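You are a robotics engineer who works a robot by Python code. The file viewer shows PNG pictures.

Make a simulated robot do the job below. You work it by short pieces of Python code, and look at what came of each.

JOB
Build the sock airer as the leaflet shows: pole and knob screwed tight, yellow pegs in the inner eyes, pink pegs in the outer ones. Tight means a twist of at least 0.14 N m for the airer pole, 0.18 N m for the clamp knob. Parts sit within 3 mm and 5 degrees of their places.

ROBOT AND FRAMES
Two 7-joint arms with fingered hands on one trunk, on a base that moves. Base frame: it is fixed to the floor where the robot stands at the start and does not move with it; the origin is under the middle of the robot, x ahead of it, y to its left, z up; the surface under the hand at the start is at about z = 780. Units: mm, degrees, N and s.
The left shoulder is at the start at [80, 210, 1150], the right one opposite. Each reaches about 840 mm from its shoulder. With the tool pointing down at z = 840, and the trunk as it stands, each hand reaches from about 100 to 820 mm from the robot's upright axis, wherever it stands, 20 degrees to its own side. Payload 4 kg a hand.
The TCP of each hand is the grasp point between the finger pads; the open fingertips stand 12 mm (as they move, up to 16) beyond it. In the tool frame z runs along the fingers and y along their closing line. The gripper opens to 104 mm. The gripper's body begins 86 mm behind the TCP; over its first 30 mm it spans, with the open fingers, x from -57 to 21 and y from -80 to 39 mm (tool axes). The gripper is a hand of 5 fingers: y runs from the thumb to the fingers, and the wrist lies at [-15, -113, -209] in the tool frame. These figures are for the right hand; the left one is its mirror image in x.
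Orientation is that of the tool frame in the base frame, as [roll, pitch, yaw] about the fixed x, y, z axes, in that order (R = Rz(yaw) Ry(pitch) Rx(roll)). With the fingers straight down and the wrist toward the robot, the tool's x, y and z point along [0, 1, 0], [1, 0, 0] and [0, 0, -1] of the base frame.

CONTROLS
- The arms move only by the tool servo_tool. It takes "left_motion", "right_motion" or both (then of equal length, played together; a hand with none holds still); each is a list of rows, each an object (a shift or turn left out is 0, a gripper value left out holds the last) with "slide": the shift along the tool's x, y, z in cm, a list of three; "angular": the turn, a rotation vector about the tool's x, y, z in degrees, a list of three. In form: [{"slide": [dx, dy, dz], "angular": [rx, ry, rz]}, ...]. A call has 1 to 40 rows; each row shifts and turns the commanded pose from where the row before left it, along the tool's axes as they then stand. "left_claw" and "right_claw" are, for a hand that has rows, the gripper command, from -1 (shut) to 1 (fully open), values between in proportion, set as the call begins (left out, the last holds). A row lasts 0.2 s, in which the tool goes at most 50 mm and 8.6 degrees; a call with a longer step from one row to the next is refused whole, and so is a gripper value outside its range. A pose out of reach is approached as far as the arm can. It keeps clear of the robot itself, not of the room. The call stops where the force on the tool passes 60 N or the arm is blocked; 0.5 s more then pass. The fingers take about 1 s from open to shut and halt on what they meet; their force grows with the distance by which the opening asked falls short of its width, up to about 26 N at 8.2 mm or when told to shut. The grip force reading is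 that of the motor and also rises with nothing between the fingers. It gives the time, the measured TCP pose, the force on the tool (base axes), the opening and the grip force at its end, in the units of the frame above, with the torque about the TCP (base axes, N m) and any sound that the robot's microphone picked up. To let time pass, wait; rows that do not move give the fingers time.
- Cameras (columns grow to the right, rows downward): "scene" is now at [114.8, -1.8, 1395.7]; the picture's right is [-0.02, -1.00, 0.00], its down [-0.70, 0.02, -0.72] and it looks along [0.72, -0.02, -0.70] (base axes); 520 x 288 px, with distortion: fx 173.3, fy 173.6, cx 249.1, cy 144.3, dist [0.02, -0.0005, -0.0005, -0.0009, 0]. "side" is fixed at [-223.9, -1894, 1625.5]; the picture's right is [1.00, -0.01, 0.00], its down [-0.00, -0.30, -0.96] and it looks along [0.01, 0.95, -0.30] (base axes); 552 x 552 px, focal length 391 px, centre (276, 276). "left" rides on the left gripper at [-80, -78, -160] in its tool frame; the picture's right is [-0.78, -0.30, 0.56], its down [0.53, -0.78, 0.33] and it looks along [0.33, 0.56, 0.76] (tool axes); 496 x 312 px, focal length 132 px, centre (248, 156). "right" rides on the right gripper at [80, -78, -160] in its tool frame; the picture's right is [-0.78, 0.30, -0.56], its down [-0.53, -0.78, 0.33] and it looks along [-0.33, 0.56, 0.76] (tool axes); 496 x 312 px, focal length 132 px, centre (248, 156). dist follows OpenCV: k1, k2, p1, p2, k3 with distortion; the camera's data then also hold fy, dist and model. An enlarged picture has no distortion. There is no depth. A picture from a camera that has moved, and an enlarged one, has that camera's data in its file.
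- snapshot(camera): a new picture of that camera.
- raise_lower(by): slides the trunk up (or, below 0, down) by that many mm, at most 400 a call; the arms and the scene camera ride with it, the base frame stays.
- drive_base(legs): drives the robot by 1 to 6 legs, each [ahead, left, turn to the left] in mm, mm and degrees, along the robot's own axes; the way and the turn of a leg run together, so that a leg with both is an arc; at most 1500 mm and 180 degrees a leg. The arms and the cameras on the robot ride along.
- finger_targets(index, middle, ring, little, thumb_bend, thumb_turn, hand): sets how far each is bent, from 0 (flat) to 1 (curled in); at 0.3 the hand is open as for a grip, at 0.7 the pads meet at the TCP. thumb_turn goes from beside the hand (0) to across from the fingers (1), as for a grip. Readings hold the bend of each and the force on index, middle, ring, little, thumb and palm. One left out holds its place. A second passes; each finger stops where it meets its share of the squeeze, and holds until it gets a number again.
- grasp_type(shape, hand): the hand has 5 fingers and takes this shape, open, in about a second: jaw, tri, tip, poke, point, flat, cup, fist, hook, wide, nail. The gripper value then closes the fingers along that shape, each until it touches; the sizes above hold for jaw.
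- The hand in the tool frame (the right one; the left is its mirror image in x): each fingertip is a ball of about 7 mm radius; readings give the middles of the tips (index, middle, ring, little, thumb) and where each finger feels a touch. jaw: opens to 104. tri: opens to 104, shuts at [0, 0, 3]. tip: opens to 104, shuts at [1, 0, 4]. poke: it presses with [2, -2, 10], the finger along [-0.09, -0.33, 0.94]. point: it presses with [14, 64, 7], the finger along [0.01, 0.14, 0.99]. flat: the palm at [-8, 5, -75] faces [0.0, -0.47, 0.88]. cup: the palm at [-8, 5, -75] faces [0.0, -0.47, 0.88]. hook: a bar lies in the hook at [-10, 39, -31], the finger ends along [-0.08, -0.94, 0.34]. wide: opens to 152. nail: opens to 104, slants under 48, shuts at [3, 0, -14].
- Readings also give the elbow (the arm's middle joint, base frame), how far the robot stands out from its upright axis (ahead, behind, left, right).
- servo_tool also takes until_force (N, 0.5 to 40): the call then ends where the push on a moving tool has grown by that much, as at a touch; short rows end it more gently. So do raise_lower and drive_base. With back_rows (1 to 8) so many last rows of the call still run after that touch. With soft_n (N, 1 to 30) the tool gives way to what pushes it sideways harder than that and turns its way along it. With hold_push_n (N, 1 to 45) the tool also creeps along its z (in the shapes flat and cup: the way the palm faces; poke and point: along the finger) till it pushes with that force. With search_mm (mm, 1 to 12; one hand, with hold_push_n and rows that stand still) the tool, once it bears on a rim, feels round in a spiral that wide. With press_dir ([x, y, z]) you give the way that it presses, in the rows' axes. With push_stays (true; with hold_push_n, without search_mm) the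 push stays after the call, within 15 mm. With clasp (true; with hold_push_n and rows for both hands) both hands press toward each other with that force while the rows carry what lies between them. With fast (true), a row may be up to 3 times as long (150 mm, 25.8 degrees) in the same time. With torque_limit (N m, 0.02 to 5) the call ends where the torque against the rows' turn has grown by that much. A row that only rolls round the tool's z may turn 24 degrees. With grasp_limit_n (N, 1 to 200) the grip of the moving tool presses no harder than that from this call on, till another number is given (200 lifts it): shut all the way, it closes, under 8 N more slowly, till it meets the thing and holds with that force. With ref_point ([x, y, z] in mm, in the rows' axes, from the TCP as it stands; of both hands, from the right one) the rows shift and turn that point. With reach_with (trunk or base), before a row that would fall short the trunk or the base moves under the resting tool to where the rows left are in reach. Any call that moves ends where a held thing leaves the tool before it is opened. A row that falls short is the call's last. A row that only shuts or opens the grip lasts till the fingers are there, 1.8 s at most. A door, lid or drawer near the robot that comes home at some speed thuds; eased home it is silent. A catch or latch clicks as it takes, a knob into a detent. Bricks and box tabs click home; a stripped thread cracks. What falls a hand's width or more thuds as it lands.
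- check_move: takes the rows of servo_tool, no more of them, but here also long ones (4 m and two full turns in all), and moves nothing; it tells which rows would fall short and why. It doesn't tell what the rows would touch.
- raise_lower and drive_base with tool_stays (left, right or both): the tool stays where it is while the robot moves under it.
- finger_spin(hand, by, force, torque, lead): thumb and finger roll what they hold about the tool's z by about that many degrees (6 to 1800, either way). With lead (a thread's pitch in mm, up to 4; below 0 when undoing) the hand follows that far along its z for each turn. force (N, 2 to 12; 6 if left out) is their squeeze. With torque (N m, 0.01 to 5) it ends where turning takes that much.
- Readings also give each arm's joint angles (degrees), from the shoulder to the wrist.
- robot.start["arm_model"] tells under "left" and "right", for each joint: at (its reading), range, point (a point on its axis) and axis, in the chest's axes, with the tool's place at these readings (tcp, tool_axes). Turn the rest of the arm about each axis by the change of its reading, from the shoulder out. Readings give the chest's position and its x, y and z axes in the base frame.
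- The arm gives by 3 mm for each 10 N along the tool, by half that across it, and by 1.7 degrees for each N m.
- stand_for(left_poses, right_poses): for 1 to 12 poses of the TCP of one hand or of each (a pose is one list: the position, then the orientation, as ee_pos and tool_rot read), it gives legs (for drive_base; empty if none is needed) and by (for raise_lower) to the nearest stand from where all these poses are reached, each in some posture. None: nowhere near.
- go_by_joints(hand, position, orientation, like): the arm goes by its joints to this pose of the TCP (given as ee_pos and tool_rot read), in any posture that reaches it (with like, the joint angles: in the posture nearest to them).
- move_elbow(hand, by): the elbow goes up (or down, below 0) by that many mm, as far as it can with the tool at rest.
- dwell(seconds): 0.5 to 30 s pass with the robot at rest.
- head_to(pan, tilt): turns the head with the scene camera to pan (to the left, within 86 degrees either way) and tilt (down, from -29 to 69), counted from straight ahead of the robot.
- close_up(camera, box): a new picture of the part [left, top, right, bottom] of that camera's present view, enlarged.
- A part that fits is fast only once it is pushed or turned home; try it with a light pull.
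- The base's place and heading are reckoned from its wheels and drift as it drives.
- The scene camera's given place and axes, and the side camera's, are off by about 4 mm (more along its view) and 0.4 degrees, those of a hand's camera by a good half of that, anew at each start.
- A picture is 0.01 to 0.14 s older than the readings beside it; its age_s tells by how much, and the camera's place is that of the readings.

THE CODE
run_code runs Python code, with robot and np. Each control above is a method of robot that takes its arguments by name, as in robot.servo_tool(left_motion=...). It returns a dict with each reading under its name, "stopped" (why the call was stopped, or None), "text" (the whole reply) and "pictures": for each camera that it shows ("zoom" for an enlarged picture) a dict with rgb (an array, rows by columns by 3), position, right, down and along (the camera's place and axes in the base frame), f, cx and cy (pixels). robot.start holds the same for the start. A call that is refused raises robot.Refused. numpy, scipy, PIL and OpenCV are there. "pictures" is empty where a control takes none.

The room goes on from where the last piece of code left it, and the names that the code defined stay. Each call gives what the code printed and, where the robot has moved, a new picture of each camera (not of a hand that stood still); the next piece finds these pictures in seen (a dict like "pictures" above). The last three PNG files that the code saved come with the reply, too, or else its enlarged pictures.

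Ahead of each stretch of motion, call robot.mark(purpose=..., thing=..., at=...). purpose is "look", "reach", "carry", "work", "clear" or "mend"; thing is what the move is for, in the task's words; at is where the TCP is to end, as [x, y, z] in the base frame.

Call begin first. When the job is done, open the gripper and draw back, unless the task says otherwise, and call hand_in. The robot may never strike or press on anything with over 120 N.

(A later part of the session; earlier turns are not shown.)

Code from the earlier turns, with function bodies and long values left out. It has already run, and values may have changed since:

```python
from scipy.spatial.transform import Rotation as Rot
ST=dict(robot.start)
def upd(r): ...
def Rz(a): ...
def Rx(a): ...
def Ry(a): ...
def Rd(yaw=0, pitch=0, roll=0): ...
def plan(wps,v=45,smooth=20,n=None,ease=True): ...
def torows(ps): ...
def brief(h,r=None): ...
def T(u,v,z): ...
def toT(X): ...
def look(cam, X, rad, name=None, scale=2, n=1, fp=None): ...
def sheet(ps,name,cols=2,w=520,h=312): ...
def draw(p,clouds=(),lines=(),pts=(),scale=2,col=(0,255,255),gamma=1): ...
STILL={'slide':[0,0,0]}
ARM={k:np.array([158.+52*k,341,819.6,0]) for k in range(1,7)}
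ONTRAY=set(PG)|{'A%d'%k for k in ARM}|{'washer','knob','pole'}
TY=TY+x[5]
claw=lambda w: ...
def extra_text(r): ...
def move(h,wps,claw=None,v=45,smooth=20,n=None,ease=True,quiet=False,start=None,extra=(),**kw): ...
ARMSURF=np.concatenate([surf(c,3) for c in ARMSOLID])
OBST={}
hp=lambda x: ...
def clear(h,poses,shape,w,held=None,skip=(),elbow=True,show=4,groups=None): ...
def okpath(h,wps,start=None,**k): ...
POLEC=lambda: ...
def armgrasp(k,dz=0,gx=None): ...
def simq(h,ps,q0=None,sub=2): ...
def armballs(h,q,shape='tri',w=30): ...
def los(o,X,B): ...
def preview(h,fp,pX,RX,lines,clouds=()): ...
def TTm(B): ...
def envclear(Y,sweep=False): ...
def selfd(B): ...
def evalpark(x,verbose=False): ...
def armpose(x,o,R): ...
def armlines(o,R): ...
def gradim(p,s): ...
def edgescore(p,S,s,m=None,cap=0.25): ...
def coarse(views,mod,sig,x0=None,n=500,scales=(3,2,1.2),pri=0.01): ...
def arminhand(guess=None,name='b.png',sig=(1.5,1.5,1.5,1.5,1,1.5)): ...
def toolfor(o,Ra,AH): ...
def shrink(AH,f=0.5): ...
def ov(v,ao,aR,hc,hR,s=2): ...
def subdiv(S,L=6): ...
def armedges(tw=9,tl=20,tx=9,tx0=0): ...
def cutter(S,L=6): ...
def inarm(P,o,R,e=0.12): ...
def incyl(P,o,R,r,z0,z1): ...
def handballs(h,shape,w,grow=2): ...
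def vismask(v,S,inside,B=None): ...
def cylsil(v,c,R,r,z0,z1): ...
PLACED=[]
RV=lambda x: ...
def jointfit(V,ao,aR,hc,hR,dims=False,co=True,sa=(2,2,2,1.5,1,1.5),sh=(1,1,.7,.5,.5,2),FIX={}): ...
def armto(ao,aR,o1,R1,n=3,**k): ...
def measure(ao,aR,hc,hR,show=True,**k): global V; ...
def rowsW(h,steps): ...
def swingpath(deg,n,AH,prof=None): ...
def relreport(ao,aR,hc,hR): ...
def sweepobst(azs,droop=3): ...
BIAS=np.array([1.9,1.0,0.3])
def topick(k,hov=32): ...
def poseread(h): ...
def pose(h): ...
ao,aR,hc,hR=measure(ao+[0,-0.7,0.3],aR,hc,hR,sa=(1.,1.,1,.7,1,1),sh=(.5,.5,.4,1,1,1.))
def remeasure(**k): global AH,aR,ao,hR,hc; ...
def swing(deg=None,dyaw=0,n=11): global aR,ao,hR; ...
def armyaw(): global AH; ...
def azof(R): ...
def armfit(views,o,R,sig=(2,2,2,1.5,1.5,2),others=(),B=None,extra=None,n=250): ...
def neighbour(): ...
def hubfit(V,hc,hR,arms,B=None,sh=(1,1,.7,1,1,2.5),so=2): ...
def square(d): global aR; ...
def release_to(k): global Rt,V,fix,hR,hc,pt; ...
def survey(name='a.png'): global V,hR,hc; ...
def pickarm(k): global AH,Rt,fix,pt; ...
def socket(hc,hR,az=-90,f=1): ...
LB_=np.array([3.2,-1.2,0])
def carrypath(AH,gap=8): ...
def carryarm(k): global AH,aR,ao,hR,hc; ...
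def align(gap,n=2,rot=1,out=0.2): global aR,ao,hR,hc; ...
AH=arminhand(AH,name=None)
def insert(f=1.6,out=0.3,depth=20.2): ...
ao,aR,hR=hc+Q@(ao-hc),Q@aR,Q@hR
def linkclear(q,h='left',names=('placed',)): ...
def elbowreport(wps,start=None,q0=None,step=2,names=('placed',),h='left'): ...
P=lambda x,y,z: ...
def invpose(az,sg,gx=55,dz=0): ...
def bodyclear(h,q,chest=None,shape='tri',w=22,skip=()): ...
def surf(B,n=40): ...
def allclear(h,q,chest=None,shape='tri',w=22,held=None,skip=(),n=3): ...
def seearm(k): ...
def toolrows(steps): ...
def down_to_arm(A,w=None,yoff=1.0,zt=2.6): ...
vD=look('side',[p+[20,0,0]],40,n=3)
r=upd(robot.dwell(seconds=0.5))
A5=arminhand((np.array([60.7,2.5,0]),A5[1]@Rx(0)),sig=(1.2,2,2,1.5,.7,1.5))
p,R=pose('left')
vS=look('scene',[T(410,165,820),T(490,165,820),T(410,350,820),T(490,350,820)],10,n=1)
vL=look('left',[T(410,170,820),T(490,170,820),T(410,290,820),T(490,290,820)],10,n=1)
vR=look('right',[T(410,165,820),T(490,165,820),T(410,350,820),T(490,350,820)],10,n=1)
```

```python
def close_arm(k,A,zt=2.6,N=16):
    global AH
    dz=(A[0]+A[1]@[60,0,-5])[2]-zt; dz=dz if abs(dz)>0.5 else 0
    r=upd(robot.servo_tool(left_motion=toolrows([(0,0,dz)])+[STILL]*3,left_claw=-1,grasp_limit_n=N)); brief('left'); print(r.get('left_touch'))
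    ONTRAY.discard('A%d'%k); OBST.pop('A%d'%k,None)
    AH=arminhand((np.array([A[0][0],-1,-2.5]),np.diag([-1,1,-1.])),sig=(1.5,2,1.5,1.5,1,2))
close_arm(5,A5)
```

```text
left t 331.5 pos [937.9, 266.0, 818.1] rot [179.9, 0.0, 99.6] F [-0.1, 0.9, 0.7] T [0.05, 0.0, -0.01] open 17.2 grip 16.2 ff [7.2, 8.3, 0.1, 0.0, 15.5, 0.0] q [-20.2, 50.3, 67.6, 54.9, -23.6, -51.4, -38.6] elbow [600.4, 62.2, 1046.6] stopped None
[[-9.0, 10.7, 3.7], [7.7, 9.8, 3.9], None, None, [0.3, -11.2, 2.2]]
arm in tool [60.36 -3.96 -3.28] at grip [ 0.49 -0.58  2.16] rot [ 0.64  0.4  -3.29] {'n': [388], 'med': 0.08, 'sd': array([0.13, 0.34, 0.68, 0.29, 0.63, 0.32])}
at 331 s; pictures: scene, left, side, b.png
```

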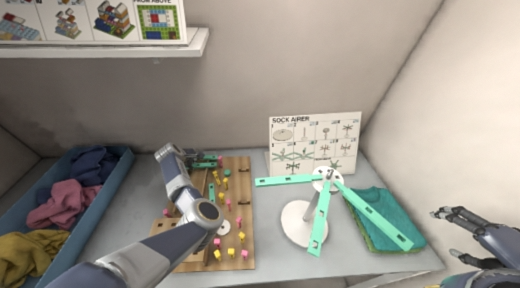

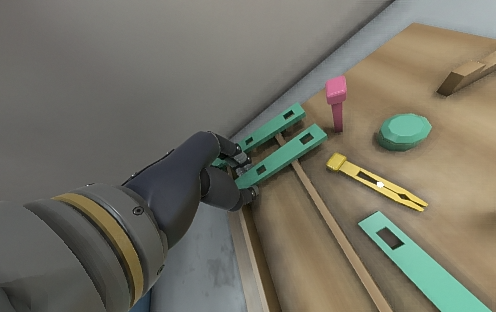

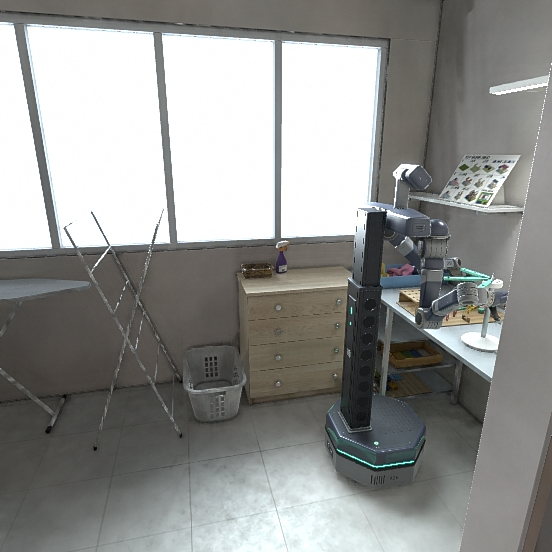

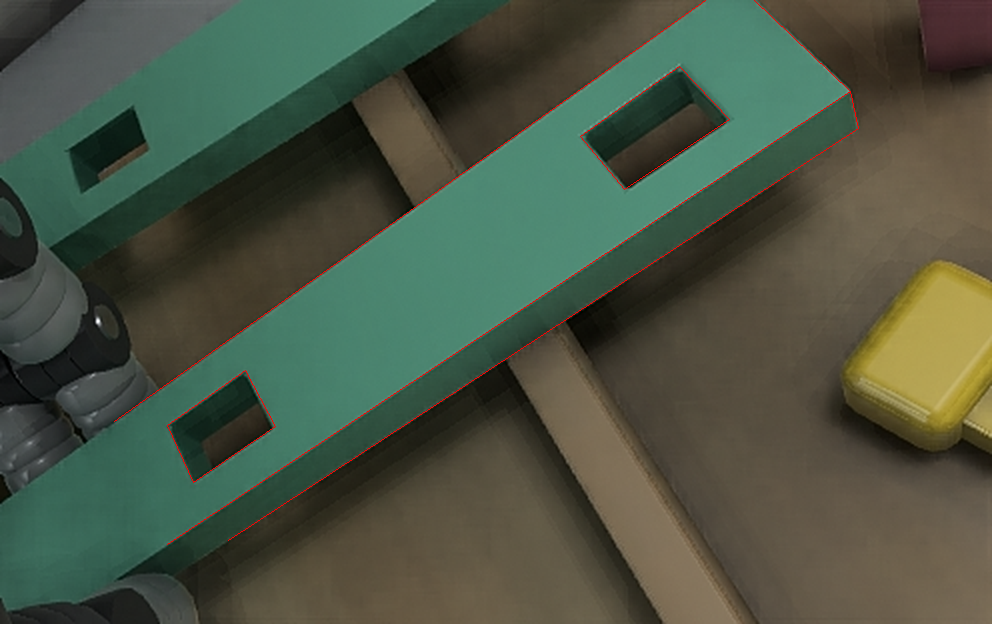

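```python
def carrypath(AH,gap=8):
    s,Rs=socket(hc,hR); pH,RH=toolfor(s+Rs@[0,0,30+gap]-LB_,Rs,AH); p,R=pose('left'); t=toT(p); th=toT(pH)
    return [(T(t[0]-2,t[1]+5,885),R),(T(t[0]-0.2*(t[0]-190),t[1]-2,955),R),(T(min(t[0],235)-10,150,1135),R),(T(190,-60,1162),RH),(T(th[0]+32,th[1]+2,1162),RH),(pH+[0,0,22],RH),(pH,RH)]
def carryarm(k):
    global AH,ao,aR,hc,hR
    c=AH[0]+AH[1]@[60,0,-5]; assert 1<c[2]<4.3,c
    Rn=RV(Rot.from_matrix(AH[1]@np.diag([-1,1,-1.])).as_rotvec(degrees=True)*[.5,1,.4]+[0,.5,0])@np.diag([-1,1,-1.]); An=(c+[0,-.4,.5]-Rn@[60,0,-5],Rn)
    wps=carrypath(An); held=ARMSURF@AH[1].T+AH[0]
    o=clear('left',plan([pose('left')]+wps,v=8,smooth=25)[4:],'tri',20,held=held,show=5,skip=('rails',)); assert o[0][1][0]>4
    robot.mark(purpose='carry',thing='airer arm %d into its hub socket'%k,at=(wps[-1][0]-[0,0,28]).tolist())
    r=move('left',wps,smooth=25); assert not r['stopped']
    AH=An; remeasure(sh=(.4,.4,.4,.5,.5,.6))
carryarm(5)
```

```text
clear: [('rightarm', (-3.4, 'arm', 109)), ('placed', (6.6, 'held', 109)), ('hub', (8.2, 'held', 109)), ('P5', (12.5, 'held', 1)), ('pole', (12.6, 'held', 109))]
Traceback (most recent call last):
  File "code159", line 13, in <module>
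    carryarm(5)
    ~~~~~~~~^^^
  File "code159", line 9, in carryarm
    o=clear('left',plan([pose('left')]+wps,v=8,smooth=25)[4:],'tri',20,held=held,show=5,skip=('rails',)); assert o[0][1][0]>4
                                                                                                                 ^^^^^^^^^^^^
AssertionError
at 331 s; pictures: none, as the robot has not moved
```

```python
RIGHTARM=OBST.pop('rightarm'); carryarm(5)
```

```text
clear: [('placed', (6.6, 'held', 109)), ('hub', (8.2, 'held', 109)), ('P5', (12.5, 'held', 1)), ('pole', (12.6, 'held', 109)), ('A6', (25.5, 'fingers', 0))]
22 rows; err [ 1.48 -2.06 -0.08] [-0.17 -0.16  0.2 ]
left t 336.4 pos [774.1, -339.7, 1122.5] rot [177.9, 2.2, 101.0] F [0.0, 0.5, -0.4] T [-0.02, 0.02, -0.01] open 17.2 grip 15.6 ff [7.0, 8.1, 0.1, 0.0, 15.0, 0.0] q [-81.6, 79.5, 33.8, 44.6, -68.5, -90.8, 50.3] elbow [459.9, -157.5, 1181.8] stopped None
  > left joints allow a turn about the tool's z of: [130.0, 0.0]
arm in tool [60.17 -3.28 -3.13] at grip [ 0.28 -0.1   2.23] rot [ 0.75  0.32 -3.1 ] {'n': [384], 'med': 0.2, 'sd': array([0.13, 0.46, 0.89, 0.32, 0.67, 0.35])}
[292, 245, 278, 95] 0.32 [ 5.11  4.5   1.51 -0.67 -0.31  1.28 11.46 20.81 -6.11 -0.19 -0.16  0.04 -3.13  1.14  0.47  0.06 -0.04 -0.03]
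tenon end - socket (u,v,z) [-0.37 -1.76  6.61] arm roll,droop,yaw [-0.4  -1.09  1.86] hub [ 146.8  -202.91 1085.43] socket az -87.5 lean [-1.81  0.78]
at 336 s; pictures: scene, left, side, a.png
```

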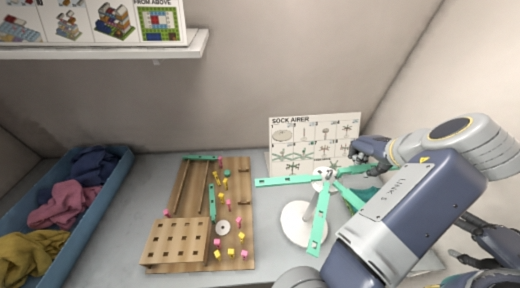

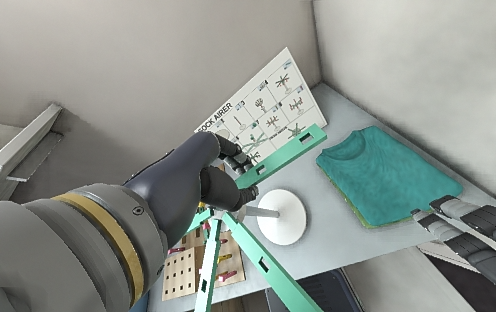

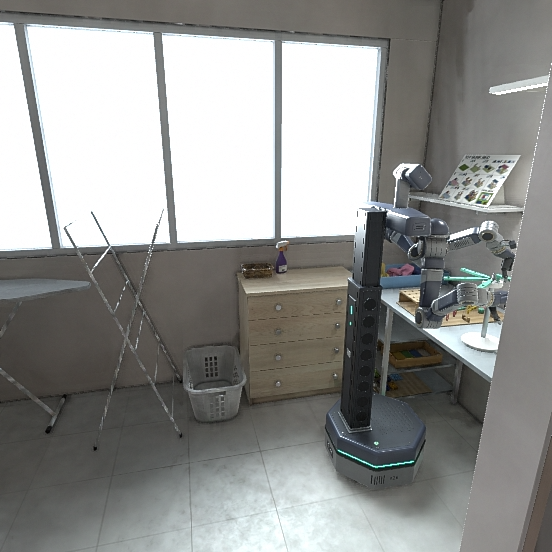

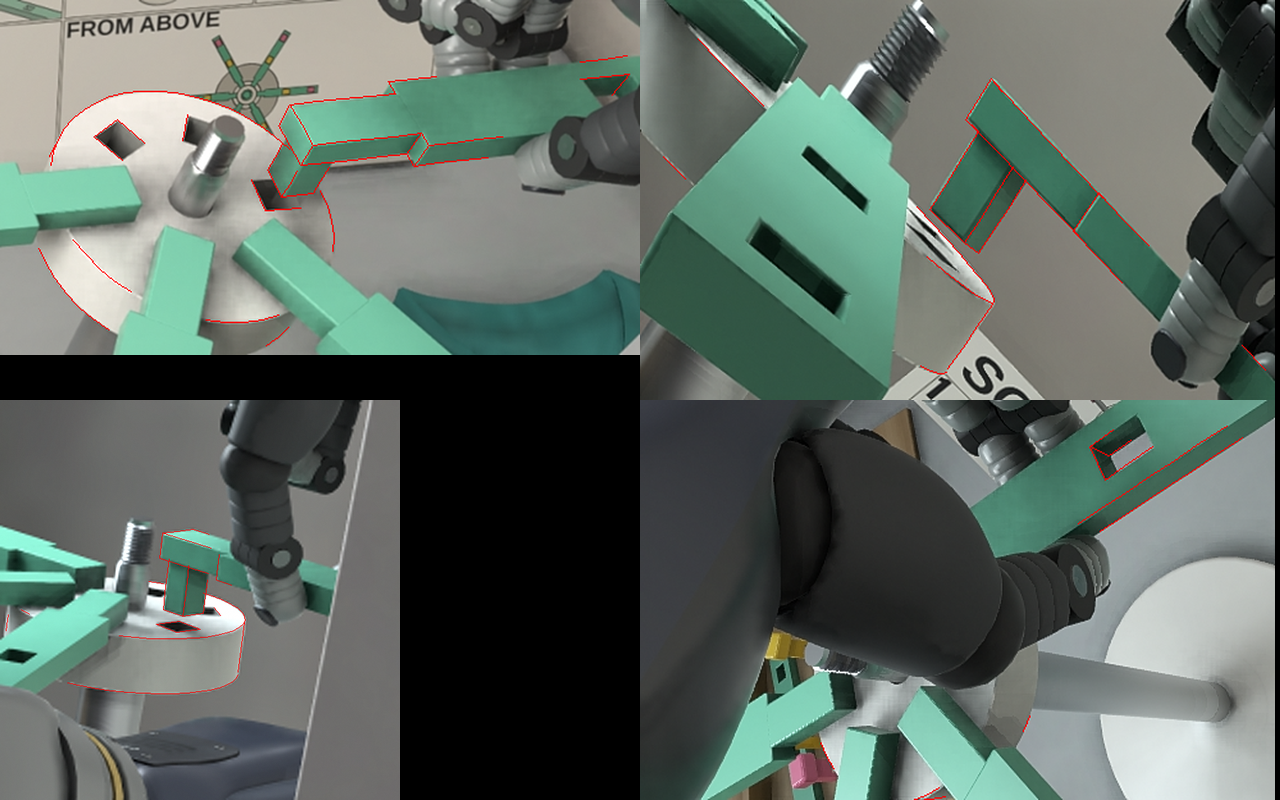

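```python
align(1.8,2,rot=0.8)
```

```text
left t 337.9 pos [772.8, -338.9, 1117.9] rot [178.0, 1.0, 99.4] F [0.4, -0.2, 0.0] T [0.01, -0.01, 0.03] open 16.0 grip 15.3 ff [7.1, 7.5, 0.0, 0.0, 14.8, 0.0] q [-80.8, 78.6, 31.3, 45.0, -65.9, -91.7, 48.6] elbow [467.1, -157.9, 1170.3] stopped None
  > left joints allow a turn about the tool's z of: [130.0, 0.0]
cmd tenon [ 0.33  1.59 -4.81] [ 0.32  0.88 -1.49]
[284, 254, 235, 96] 0.29 [ 5.71  5.09  1.59 -0.72 -0.07  0.86 11.4  21.01 -5.93 -0.33 -0.18 -0.08 -2.64  0.49  0.64  0.17 -0.43 -0.12]
tenon end - socket (u,v,z) [-2.19  1.24  3.31] arm roll,droop,yaw [-0.25  1.03  2.98] hub [ 146.9  -203.06 1085.17] socket az -87.5 lean [-1.89  0.76]
at 338 s; pictures: scene, left, side, a.png
```

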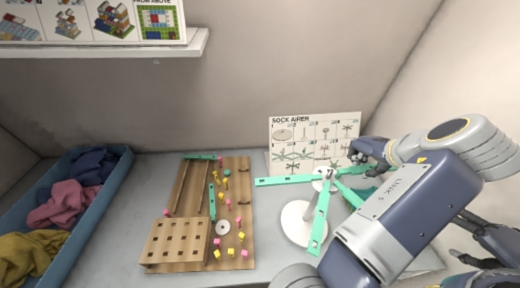

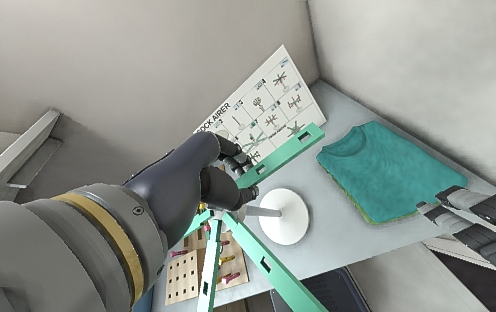

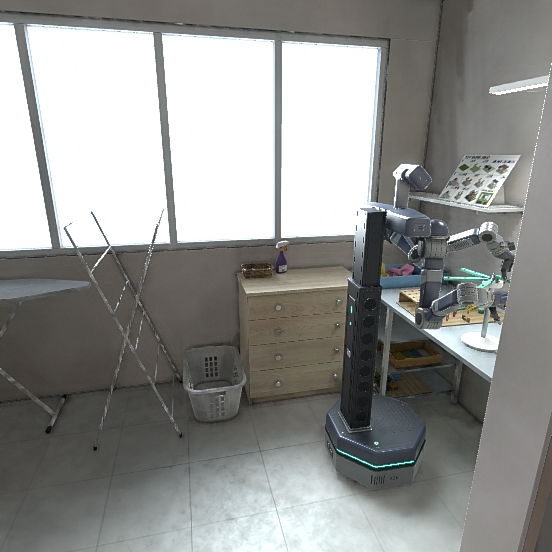

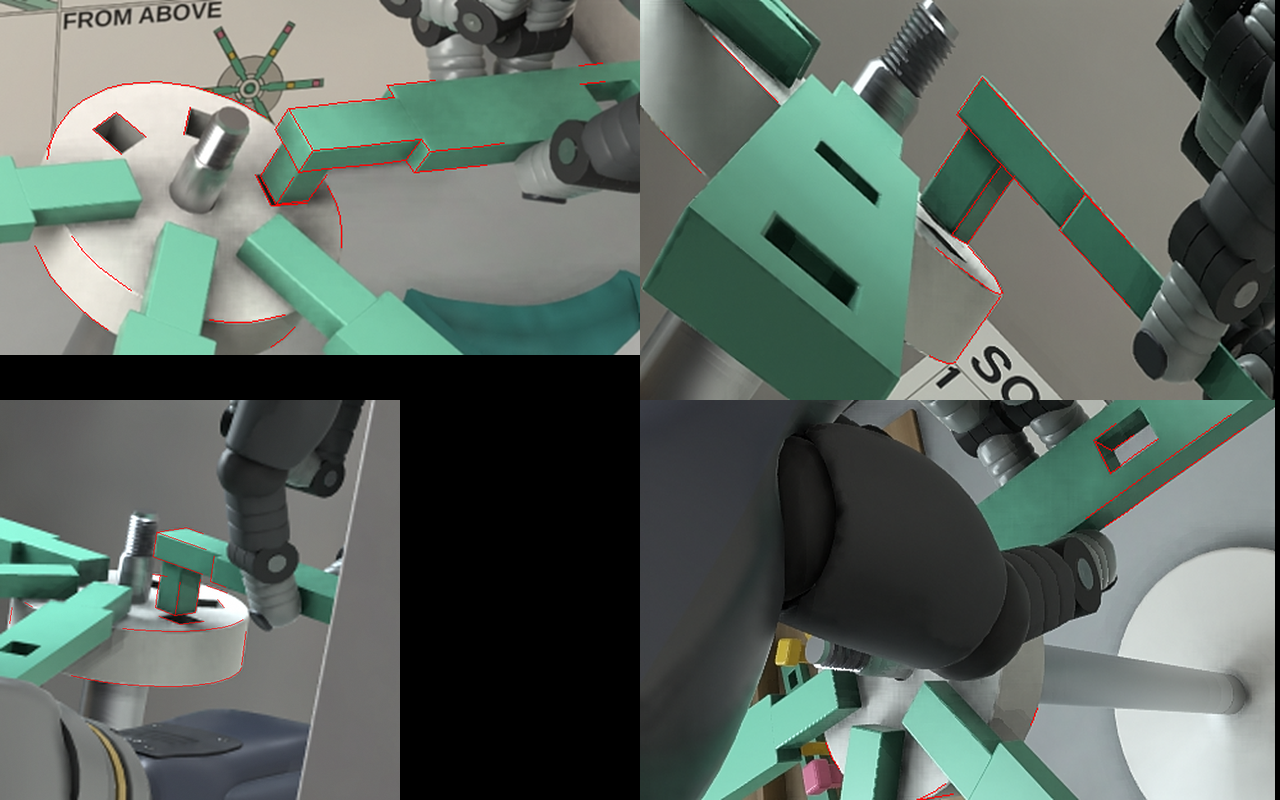

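```python
align(1.5,2,rot=0.8)
```

```text
left t 338.6 pos [771.6, -339.7, 1117.0] rot [177.5, 1.7, 97.1] F [0.6, -0.2, 0.0] T [0.0, -0.02, 0.04] open 16.0 grip 16.1 ff [6.8, 8.1, 0.1, 0.0, 15.0, 0.0] q [-81.5, 77.2, 31.4, 48.1, -64.7, -90.4, 45.9] elbow [461.4, -156.2, 1164.4] stopped None
  > left joints allow a turn about the tool's z of: [130.0, 0.0]
cmd tenon [ 2.15 -1.42 -1.8 ] [ 0.2  -0.82 -2.38]
[293, 246, 217, 89] 0.33 [ 4.88  4.43  2.   -0.77  0.21  0.43 -0.53  2.21  0.53 -0.58  0.11 -0.08 -3.1   1.76  1.39 -0.01 -0.63 -0.12]
tenon end - socket (u,v,z) [0.46 0.38 1.33] arm roll,droop,yaw [ 0.01 -0.12 -0.28] hub [ 146.95 -203.07 1085.15] socket az -87.4 lean [-1.91  0.57]
at 339 s; pictures: scene, side, a.png
```

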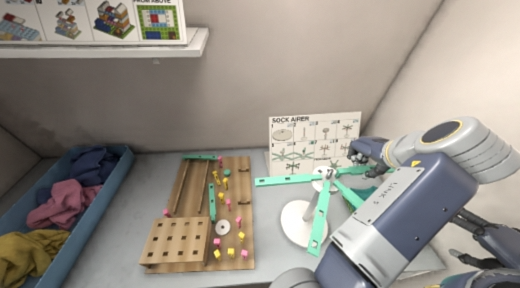

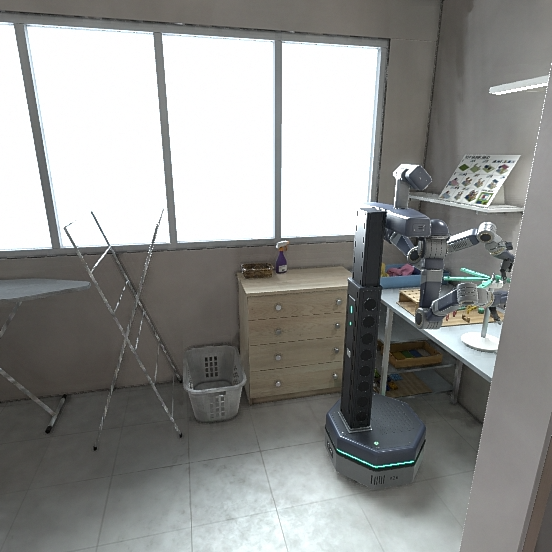

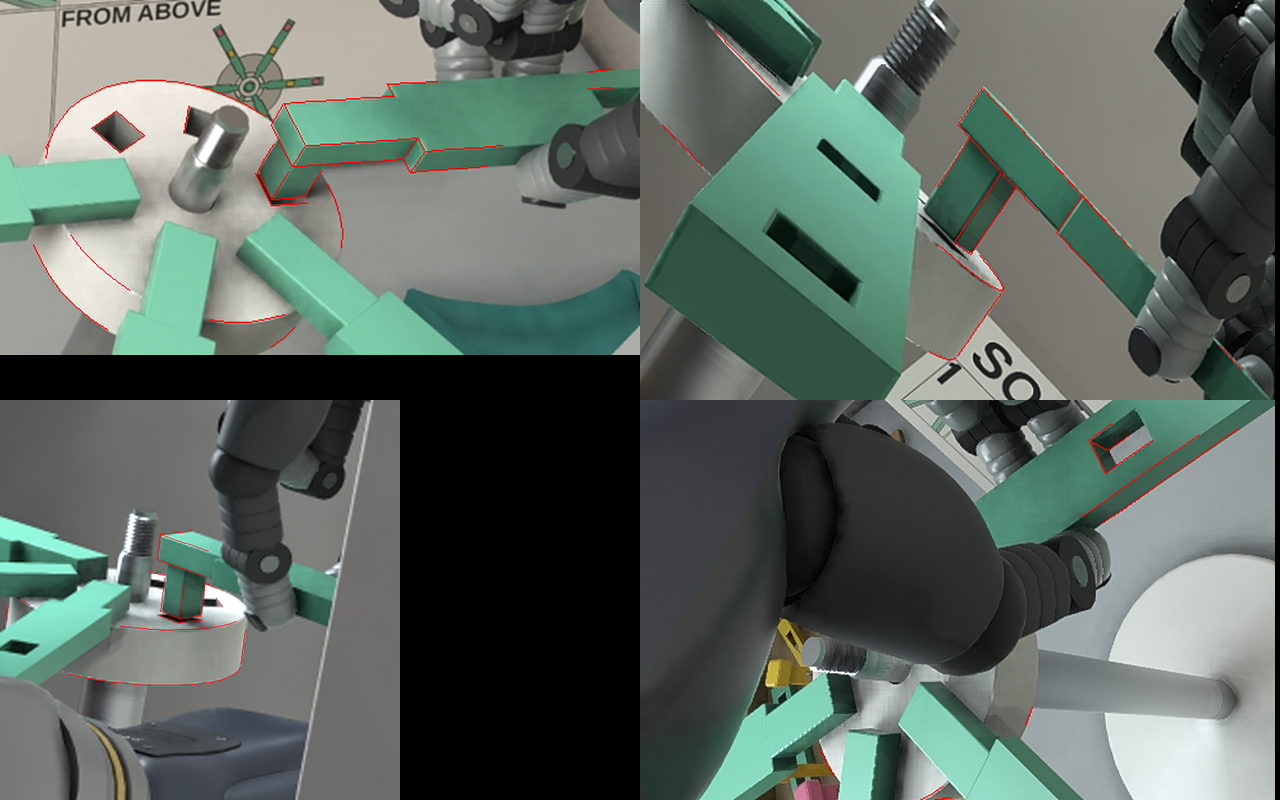

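```python
def enter(depth=3,out=0.25,du=0):
    s,Rs=socket(hc,hR,azof(aR)); tip=ao+aR@[0,0,-30]; d=Rs.T@(s-tip); gap=-d[2]; W=lambda x,y,z:Rz(-TY)@Rs@[x,y,z]
    z0=max(gap-0.6,0); L=gap+depth-z0; steps=[W(d[0]+out,d[1]+du,-z0),W(0,0,-L*0.35),W(0,0,-L*0.65)]
    r=upd(robot.servo_tool(left_motion=rowsW('left',steps),until_force=1.6)); brief('left'); remeasure(sh=(.5,.5,.4,.7,.7,1))
enter(du=-0.2)
```

```text
left t 339.6 pos [771.4, -340.6, 1113.2] rot [177.5, 1.7, 97.1] F [0.6, 1.2, 0.3] T [0.02, 0.02, -0.03] open 16.0 grip 15.5 ff [6.8, 8.3, 0.0, 0.0, 15.0, 0.1] q [-81.7, 76.6, 31.4, 48.3, -64.6, -90.2, 46.1] elbow [458.1, -155.3, 1159.4] stopped None
arm in tool [59.7  -4.53 -3.22] at grip [-0.02  0.16  2.78] rot [-0.04  0.96 -4.48] {'n': [379], 'med': 0.18, 'sd': array([0.16, 0.51, 0.94, 0.33, 0.68, 0.36])}
[284, 227, 178, 93] 0.3 [ 2.18  2.66  2.47 -0.16 -0.01 -0.05  3.27  8.64 -1.53 -0.37  0.13 -0.06 -2.42  1.24  1.41  0.03 -0.08 -0.03]
tenon end - socket (u,v,z) [-0.21 -0.17 -2.67] arm roll,droop,yaw [ 0.24 -0.31 -0.65] hub [ 147.02 -203.07 1085.13] socket az -87.4 lean [-2.15  0.49]
at 340 s; pictures: scene, left, side, a.png
```

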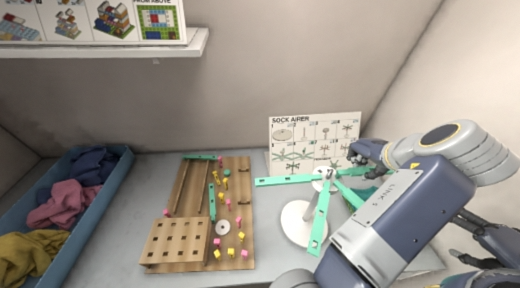

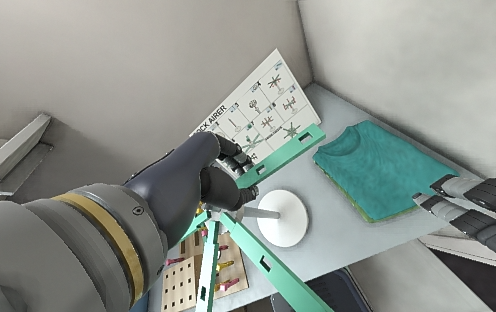

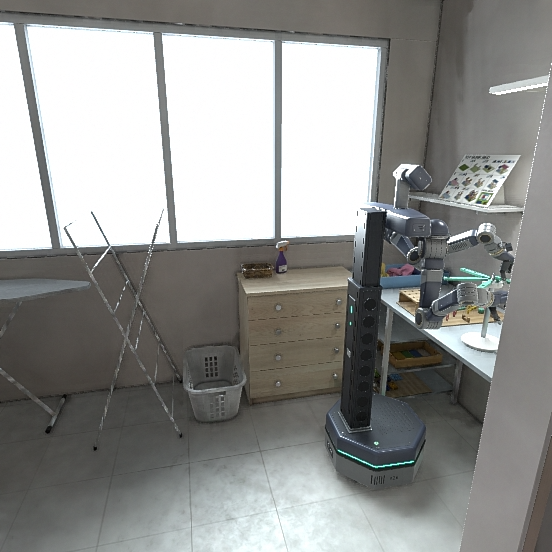

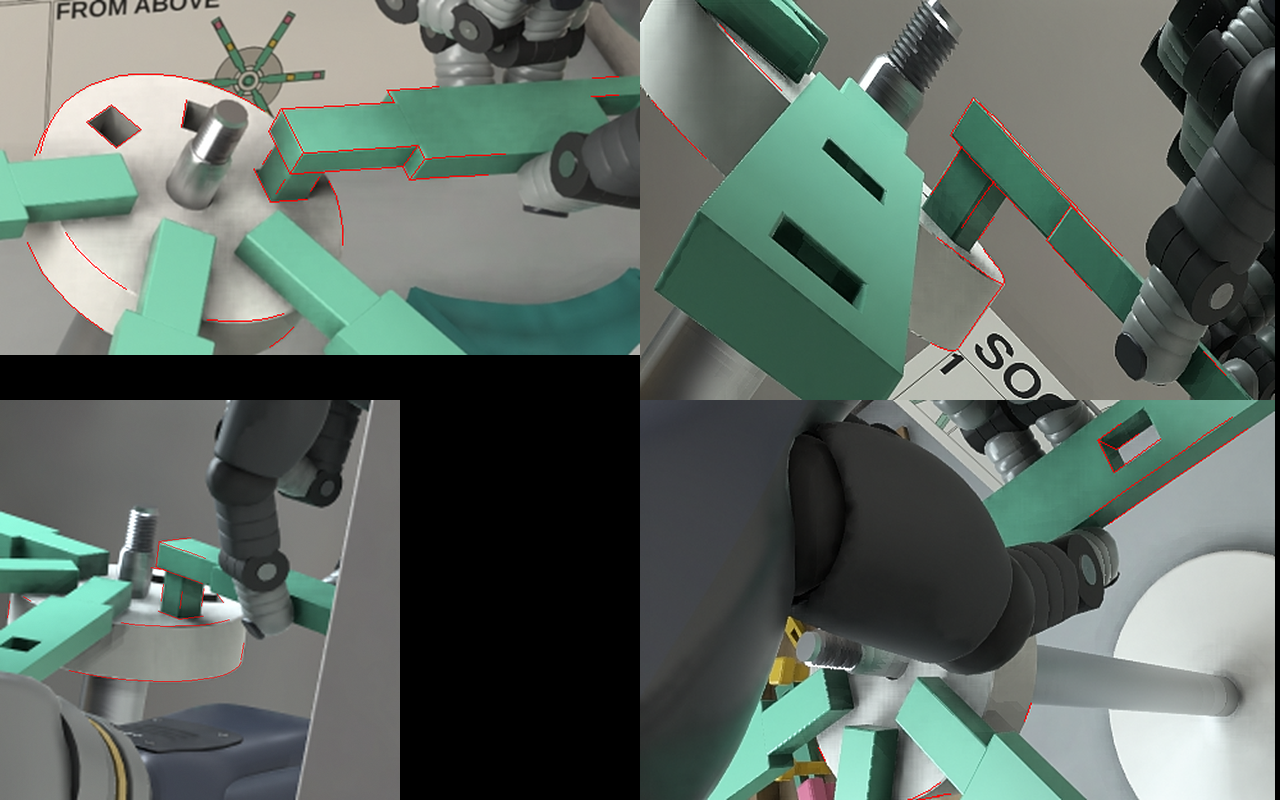

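```python
insert(out=0.2)
p,R=pose('left'); ax=p+R@(AH[0]+AH[1]@[-26.1,0,-10]); ps=[(ax+Rz(k)@(p-ax),Rz(k)@R) for k in np.linspace(0,-122,21)]
print(robot.check_move(left_motion=torows(ps))['text'][:300])
for (q,e,el) in simq('left',ps)[1::2]: print(np.round(q),round(e,1),np.round(el))
```

```text
left t 341.7 pos [772.1, -339.3, 1096.4] rot [177.6, 1.8, 97.2] F [-0.5, -1.5, 0.1] T [-0.03, 0.01, 0.05] open 16.0 grip 16.0 ff [7.1, 8.2, 0.0, 0.1, 15.7, 0.1] q [-81.7, 74.7, 31.6, 48.9, -63.9, -89.1, 46.8] elbow [456.2, -151.7, 1152.0] stopped stopped in row 7 (left hand): the force on the tool changed by as much as was asked; the commanded pose now lies on the row's line, as far along as the tool got
moved [  1.06   0.75 -16.98]
arm in tool [60.4  -3.81 -2.42] at grip [0.57 0.64 2.65] rot [ 0.09  0.06 -4.26] {'n': [377], 'med': 0.14, 'sd': array([0.15, 0.44, 0.84, 0.33, 0.64, 0.34])}
[309, 160, 147, 85] 0.24 [ 0.51  1.77  2.72  0.02 -0.33 -0.1  -0.89  1.85  0.72 -0.22  0.   -0.28 -1.9  -1.16  0.7   0.04  0.09  0.08]
tenon end - socket (u,v,z) [  1.31  -0.95 -19.64] arm roll,droop,yaw [ 0.76 -1.77 -1.11] hub [ 147.23 -202.79 1085.21] socket az -87.3 lean [-1.85  0.31]
every row is in reach
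left fingertips at the last pose, as now bent (base frame): [[661.0, -235.0, 1095.0], [678.0, -241.0, 1094.0], [703.0, -230.0, 1163.0], [715.0, -233.0, 1168.0], [682.0, -210.0, 1094.0]]
[-85.  71.  33.  59. -58. -87.  32.] 0.0 [-146.  -44. 1133.]
[-87.  68.  34.  68. -51. -87.  18.] 0.0 [-158.  -38. 1117.]
[-88.  65.  36.  76. -43. -88.   4.] 0.0 [-164.  -32. 1106.]
[-88.  63.  38.  82. -34. -91. -10.] 0.0 [-164.  -28. 1099.]
[-87.  63.  39.  86. -26. -96. -23.] 0.3 [-160.  -26. 1095.]
[ -84.   62.   41.   88.  -18. -103.  -35.] 0.3 [-150.  -25. 1094.]
[ -81.   63.   42.   88.  -12. -110.  -47.] 0.2 [-135.  -25. 1096.]
[ -83.   70.   54.   87.  -20. -115.  -67.] 0.1 [-146.  -45. 1134.]
[ -86.   85.   73.   83.  -42. -115.  -92.] 0.0 [-158.  -66. 1215.]
[ -82.   95.   85.   78.  -57. -115. -110.] 0.0 [-140.  -66. 1269.]
at 342 s; pictures: scene, left, side, a.png
```

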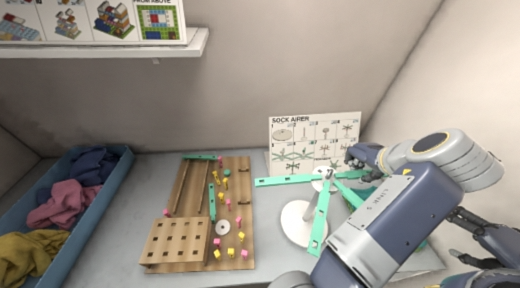

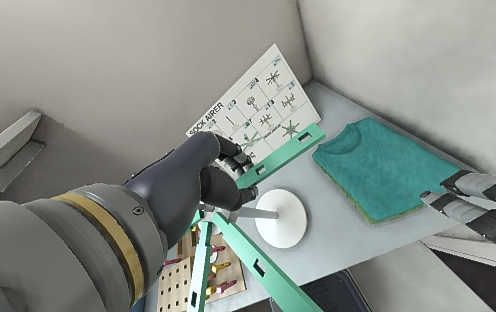

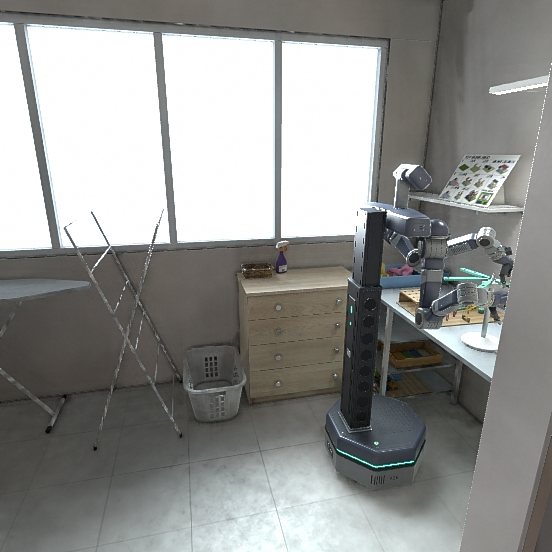

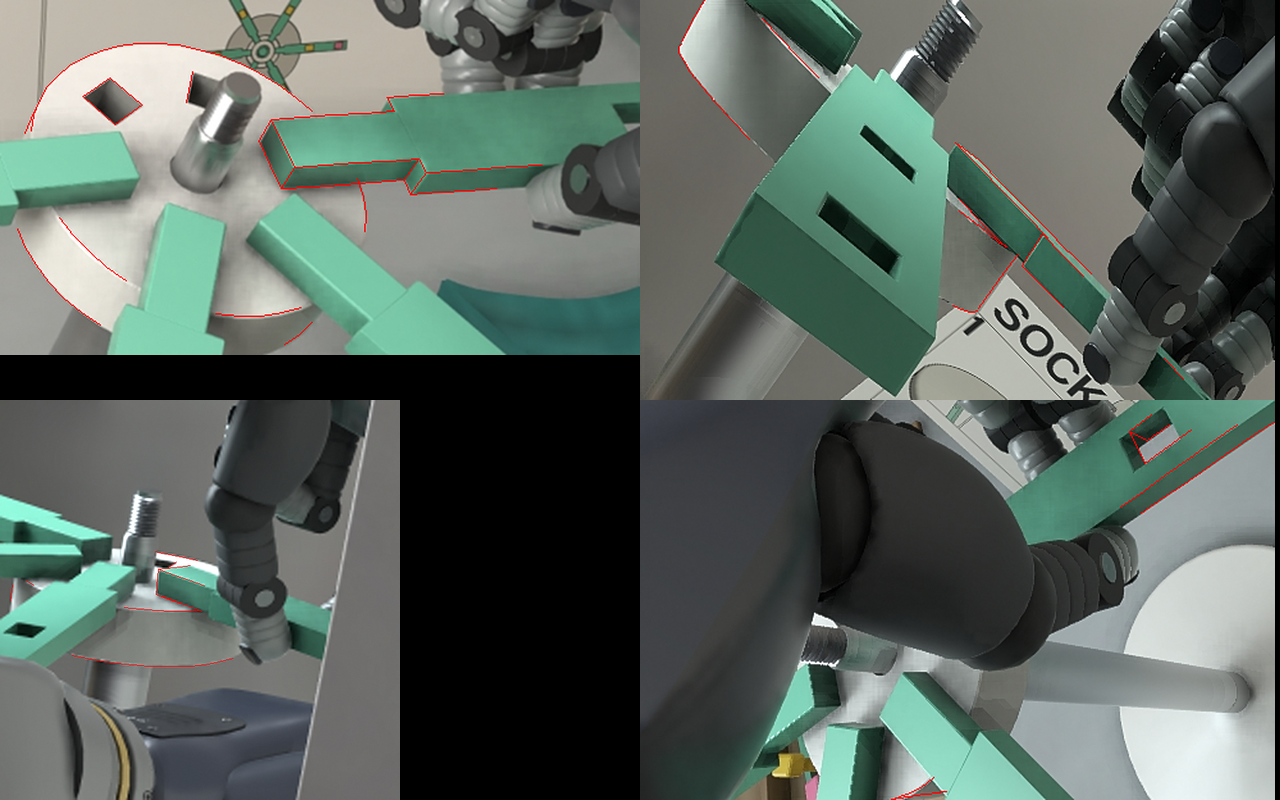

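```python
def swing(deg,dyaw,prof):
    global ao,aR,hR
    p,R=pose('left'); ax=p+R@(AH[0]+AH[1]@[-26.1,0,-10]); tn=p+R@AH[0]
    t=np.concatenate([[0],np.cumsum(prof)]); t/=t[-1]; y=np.clip(t*2,0,1)
    ps=[(ax+Rz(deg*k)@(tn+Rz(dyaw*j)@(p-tn)-ax),Rz(deg*k+dyaw*j)@R) for k,j in zip(t,y)]; A={'left_motion':torows(ps)}
    txt=robot.check_move(**A)['text']; assert 'every row is in reach' in txt,txt
    robot.mark(purpose='work',thing='turn the hub to the next socket',at=ps[-1][0].tolist())
    r=upd(robot.servo_tool(**A)); brief('left'); extra_text(r); print('axis',toT(ax),deg)
    Q=Rz(deg); ao,aR,hR=hc+Q@(ao-hc),Rz(dyaw)@Q@aR,Q@hR; PLACED[:]=[(hc+Q@(o-hc),Q@R_) for o,R_ in PLACED]
swing(-122.5,3.0,[2,4.5]+[6]*11+[5,4.5]+[3.5]*11+[2.5,1.2]); armyaw(); ang=neighbour()
```

```text
left t 350.4 pos [674.5, -226.2, 1097.0] rot [177.7, 1.9, -22.5] F [1.5, 0.4, 0.1] T [-0.02, -0.03, -0.02] open 16.2 grip 16.3 ff [7.1, 8.8, 0.0, 0.1, 15.5, 0.0] q [-15.5, 68.5, -47.1, 79.2, 83.5, -94.6, -36.3] elbow [654.6, 105.7, 1124.8] stopped None
  > left joints allow a turn about the tool's z of: [80.0, -150.0]
axis [ 145.78 -200.89 1086.07] -122.5
arm in tool [60.99 -1.98 -4.44] at grip [ 1.18 -0.01  2.16] rot [-0.84  1.54 -1.81] {'n': [383], 'med': 0.13, 'sd': array([0.1 , 0.37, 0.74, 0.34, 0.56, 0.27])}
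held arm az 149.50861530447216
neighbour az 89.93397545408672 held 149.50861530447216 angle 59.57463985038544 {'n': [277], 'med': 0.06, 'sd': array([0.29, 0.38, 0.62, 0.41, 0.68, 0.39])}
at 350 s; pictures: scene, left, side, b.png
```

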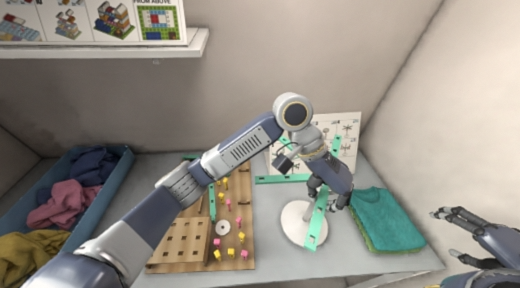

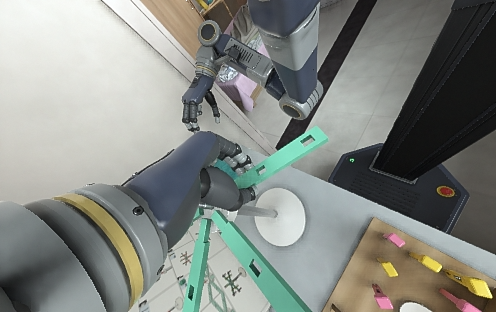

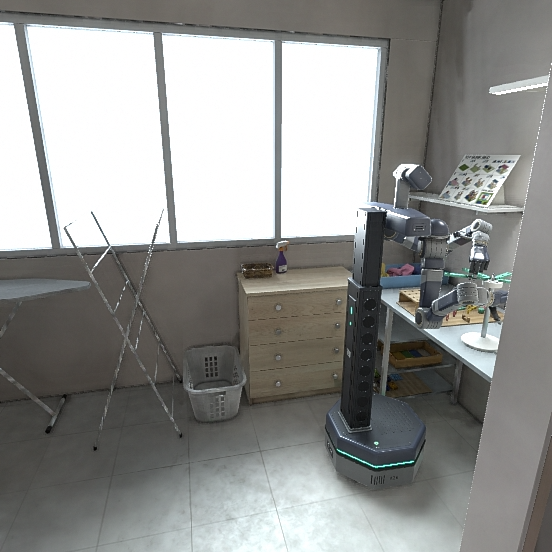

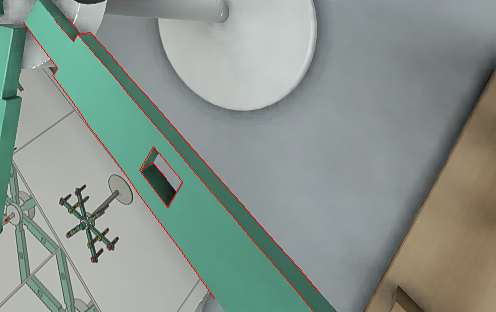

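```python
robot.mark(purpose='clear',thing='airer arm 5',at=(pose('left')[0]+[0,0,45]).tolist())
r=upd(robot.servo_tool(left_motion=[STILL],left_claw=claw(32))); print('open',ST['left_opening'],ST['left_finger forces']); assert ST['left_opening']>29
PLACED.append((ao,aR@Ry(3))); sweepobst([azof(R) for o,R in PLACED]); print([round(azof(R)) for o,R in PLACED])
vR=look('right',[T(460,165,820),T(490,165,820),T(460,350,820),T(490,350,820)],15,n=2); vS=look('scene',[T(460,165,820),T(490,165,820),T(460,350,820),T(490,350,820)],15,n=2)
sheet([draw(v,lines=armlines(T(474,341,819.6),Rz(TY-90)),scale=1) for v in (vS,vR)],'a.png',2,620,400)
ARM[6][0]=474
p,R=pose('left'); g=armgrasp(6); G=g[0]-BIAS
wps=[(p+[0,0,35],R),(T(110,-110,1155),R),(T(260,70,1130),Rd(TY-60)),(T(440,245,950),g[1]),(G+[-6,0,65],g[1]),(G+[-6,0,30],g[1])]
o=clear('left',plan([pose('left')]+wps,v=10,smooth=25)[3:],'tri',33,show=5); print(okpath('left',wps,smooth=25))
oq=simq('left',plan([pose('left')]+wps,smooth=25)); print(np.round(oq[-1][0]),np.round(oq[-1][2]))
```

```text
open 31.3 [0.1, 0.1, 0.0, 0.0, 0.0, 0.1]
[-31, 30, 89, 152]
clear: [('placed', (14.2, 'fingers', 0)), ('wall', (17.0, 'fingers', 90)), ('A6', (18.4, 'indextip', 90)), ('shelf', (24.3, 'wrist', 49)), ('rails', (30.8, 'fingers', 90))]
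(True, 22, 'every row is in reach')
[ 22.  55. -44.  39.  31. -49.   7.] [  54.  334. 1063.]
at 352 s; pictures: scene, left, side, a.png
```

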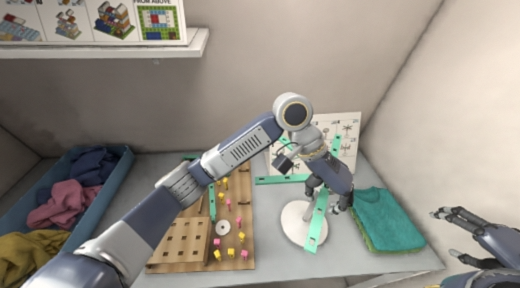

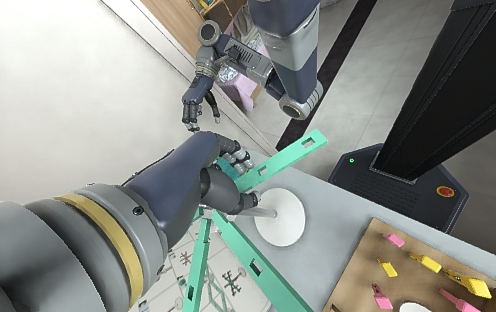

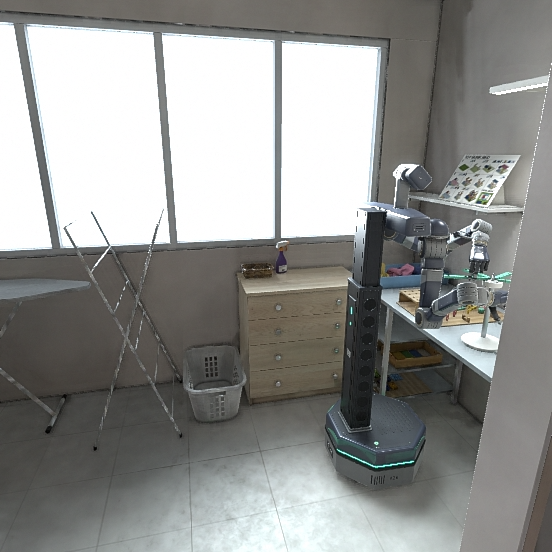

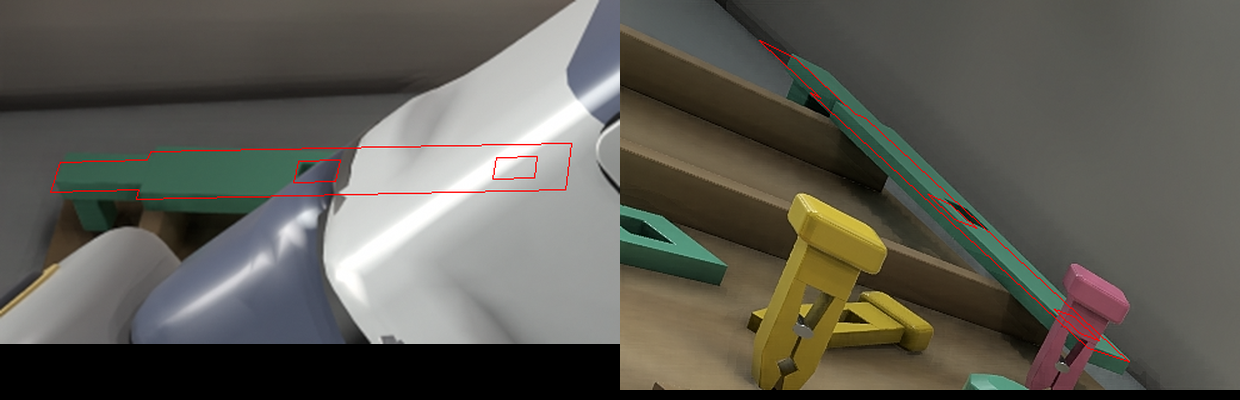

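```python
ARM[6][0]=477; p,R=pose('left'); g=armgrasp(6); G=g[0]-BIAS
wps=[(p+[0,0,35],R),(T(110,-110,1155),R),(T(235,60,1140),Rd(TY-65)),(T(330,170,1010),Rd(TY-30)),(T(440,250,935),g[1]),(G+[-9,0,62],g[1]),(G+[-9,0,30],g[1])]
o=clear('left',plan([pose('left')]+wps,v=10,smooth=25)[3:],'tri',33,show=5); assert o[0][1][0]>10
robot.mark(purpose='reach',thing='airer arm 6',at=g[0].tolist())
r=move('left',wps,smooth=25); print('elbow',toT(np.array(ST['left_elbow'])),toT(pose('left')[0]))
p,R=pose('left'); o_,Ra=T(*ARM[6][:3])-BIAS,Rz(TY-90-1.5); A6=arminhand((R.T@(o_-p),R.T@Ra),sig=(2,3,1.5,.5,.5,2))
vD=look('side',[p+[30,0,40]],90,n=2); vR=look('right',[p+[30,0,40]],90,n=2); vS=look('scene',[p+[30,0,40]],90,n=2)
W=[[T(553-0.048*v_,v_,779),T(553-0.048*v_,v_,950)] for v_ in (200,280,360)]+[[T(553,0,779),T(553-0.048*400,400,779)]]
sheet([draw(v,lines=W,scale=1) for v in (vS,vR)],'c.png',2,620,400)
survey()
```

```text
clear: [('placed', (14.3, 'fingers', 0)), ('wall', (17.0, 'fingers', 88)), ('A6', (18.4, 'fingers', 88)), ('rails', (30.5, 'fingers', 88)), ('shelf', (41.5, 'wrist', 45))]
22 rows; err [ 2.44 -3.06 -0.03] [-0.13 -0.43 -0.37]
left t 357.4 pos [991.2, 273.6, 848.7] rot [179.6, 0.2, 99.5] F [0.8, -0.2, -0.3] T [0.02, 0.01, -0.03] open 31.0 grip 0.0 ff [0.0, 0.0, 0.1, 0.1, 0.1, 0.1] q [21.5, 54.1, -42.6, 40.1, 30.0, -48.9, 5.7] elbow [569.7, 255.1, 1059.8] stopped None
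  > left joints allow a turn about the tool's z of: [40.0, -60.0]
elbow [  50.09  334.6  1059.8 ] [467.97 278.45 847.47]
arm in tool [60.71  7.92 28.03] at grip [ 0.87  4.34 33.59] rot [0.53 0.55 3.37] {'n': [424], 'med': 0.09, 'sd': array([0.08, 0.25, 0.59, 0.29, 0.57, 0.24])}
hub [ 147.82 -202.81 1085.14] az -89.31124377046707 lean [0.49 0.81] [157, 155, 218] 0.35
 arm 1 az -29.8 vs socket: roll,droop,yaw [-4.05  2.02 -0.38] origin [ 0.28  0.12 10.62] [170] 0.35
 arm 2 az 30.4 vs socket: roll,droop,yaw [-1.16  2.65 -0.27] origin [ 0.59  0.56 10.65] [274] 0.27
 arm 3 az 90.1 vs socket: roll,droop,yaw [ 0.52  2.91 -0.58] origin [ 1.77  0.27 10.98] [382] 0.19
 arm 4 az 150.4 vs socket: roll,droop,yaw [ 4.54  2.3  -0.39] origin [ 2.13 -1.35 13.74] [168] 0.3
at 357 s; pictures: scene, left, side, b.png, c.png, a.png
```

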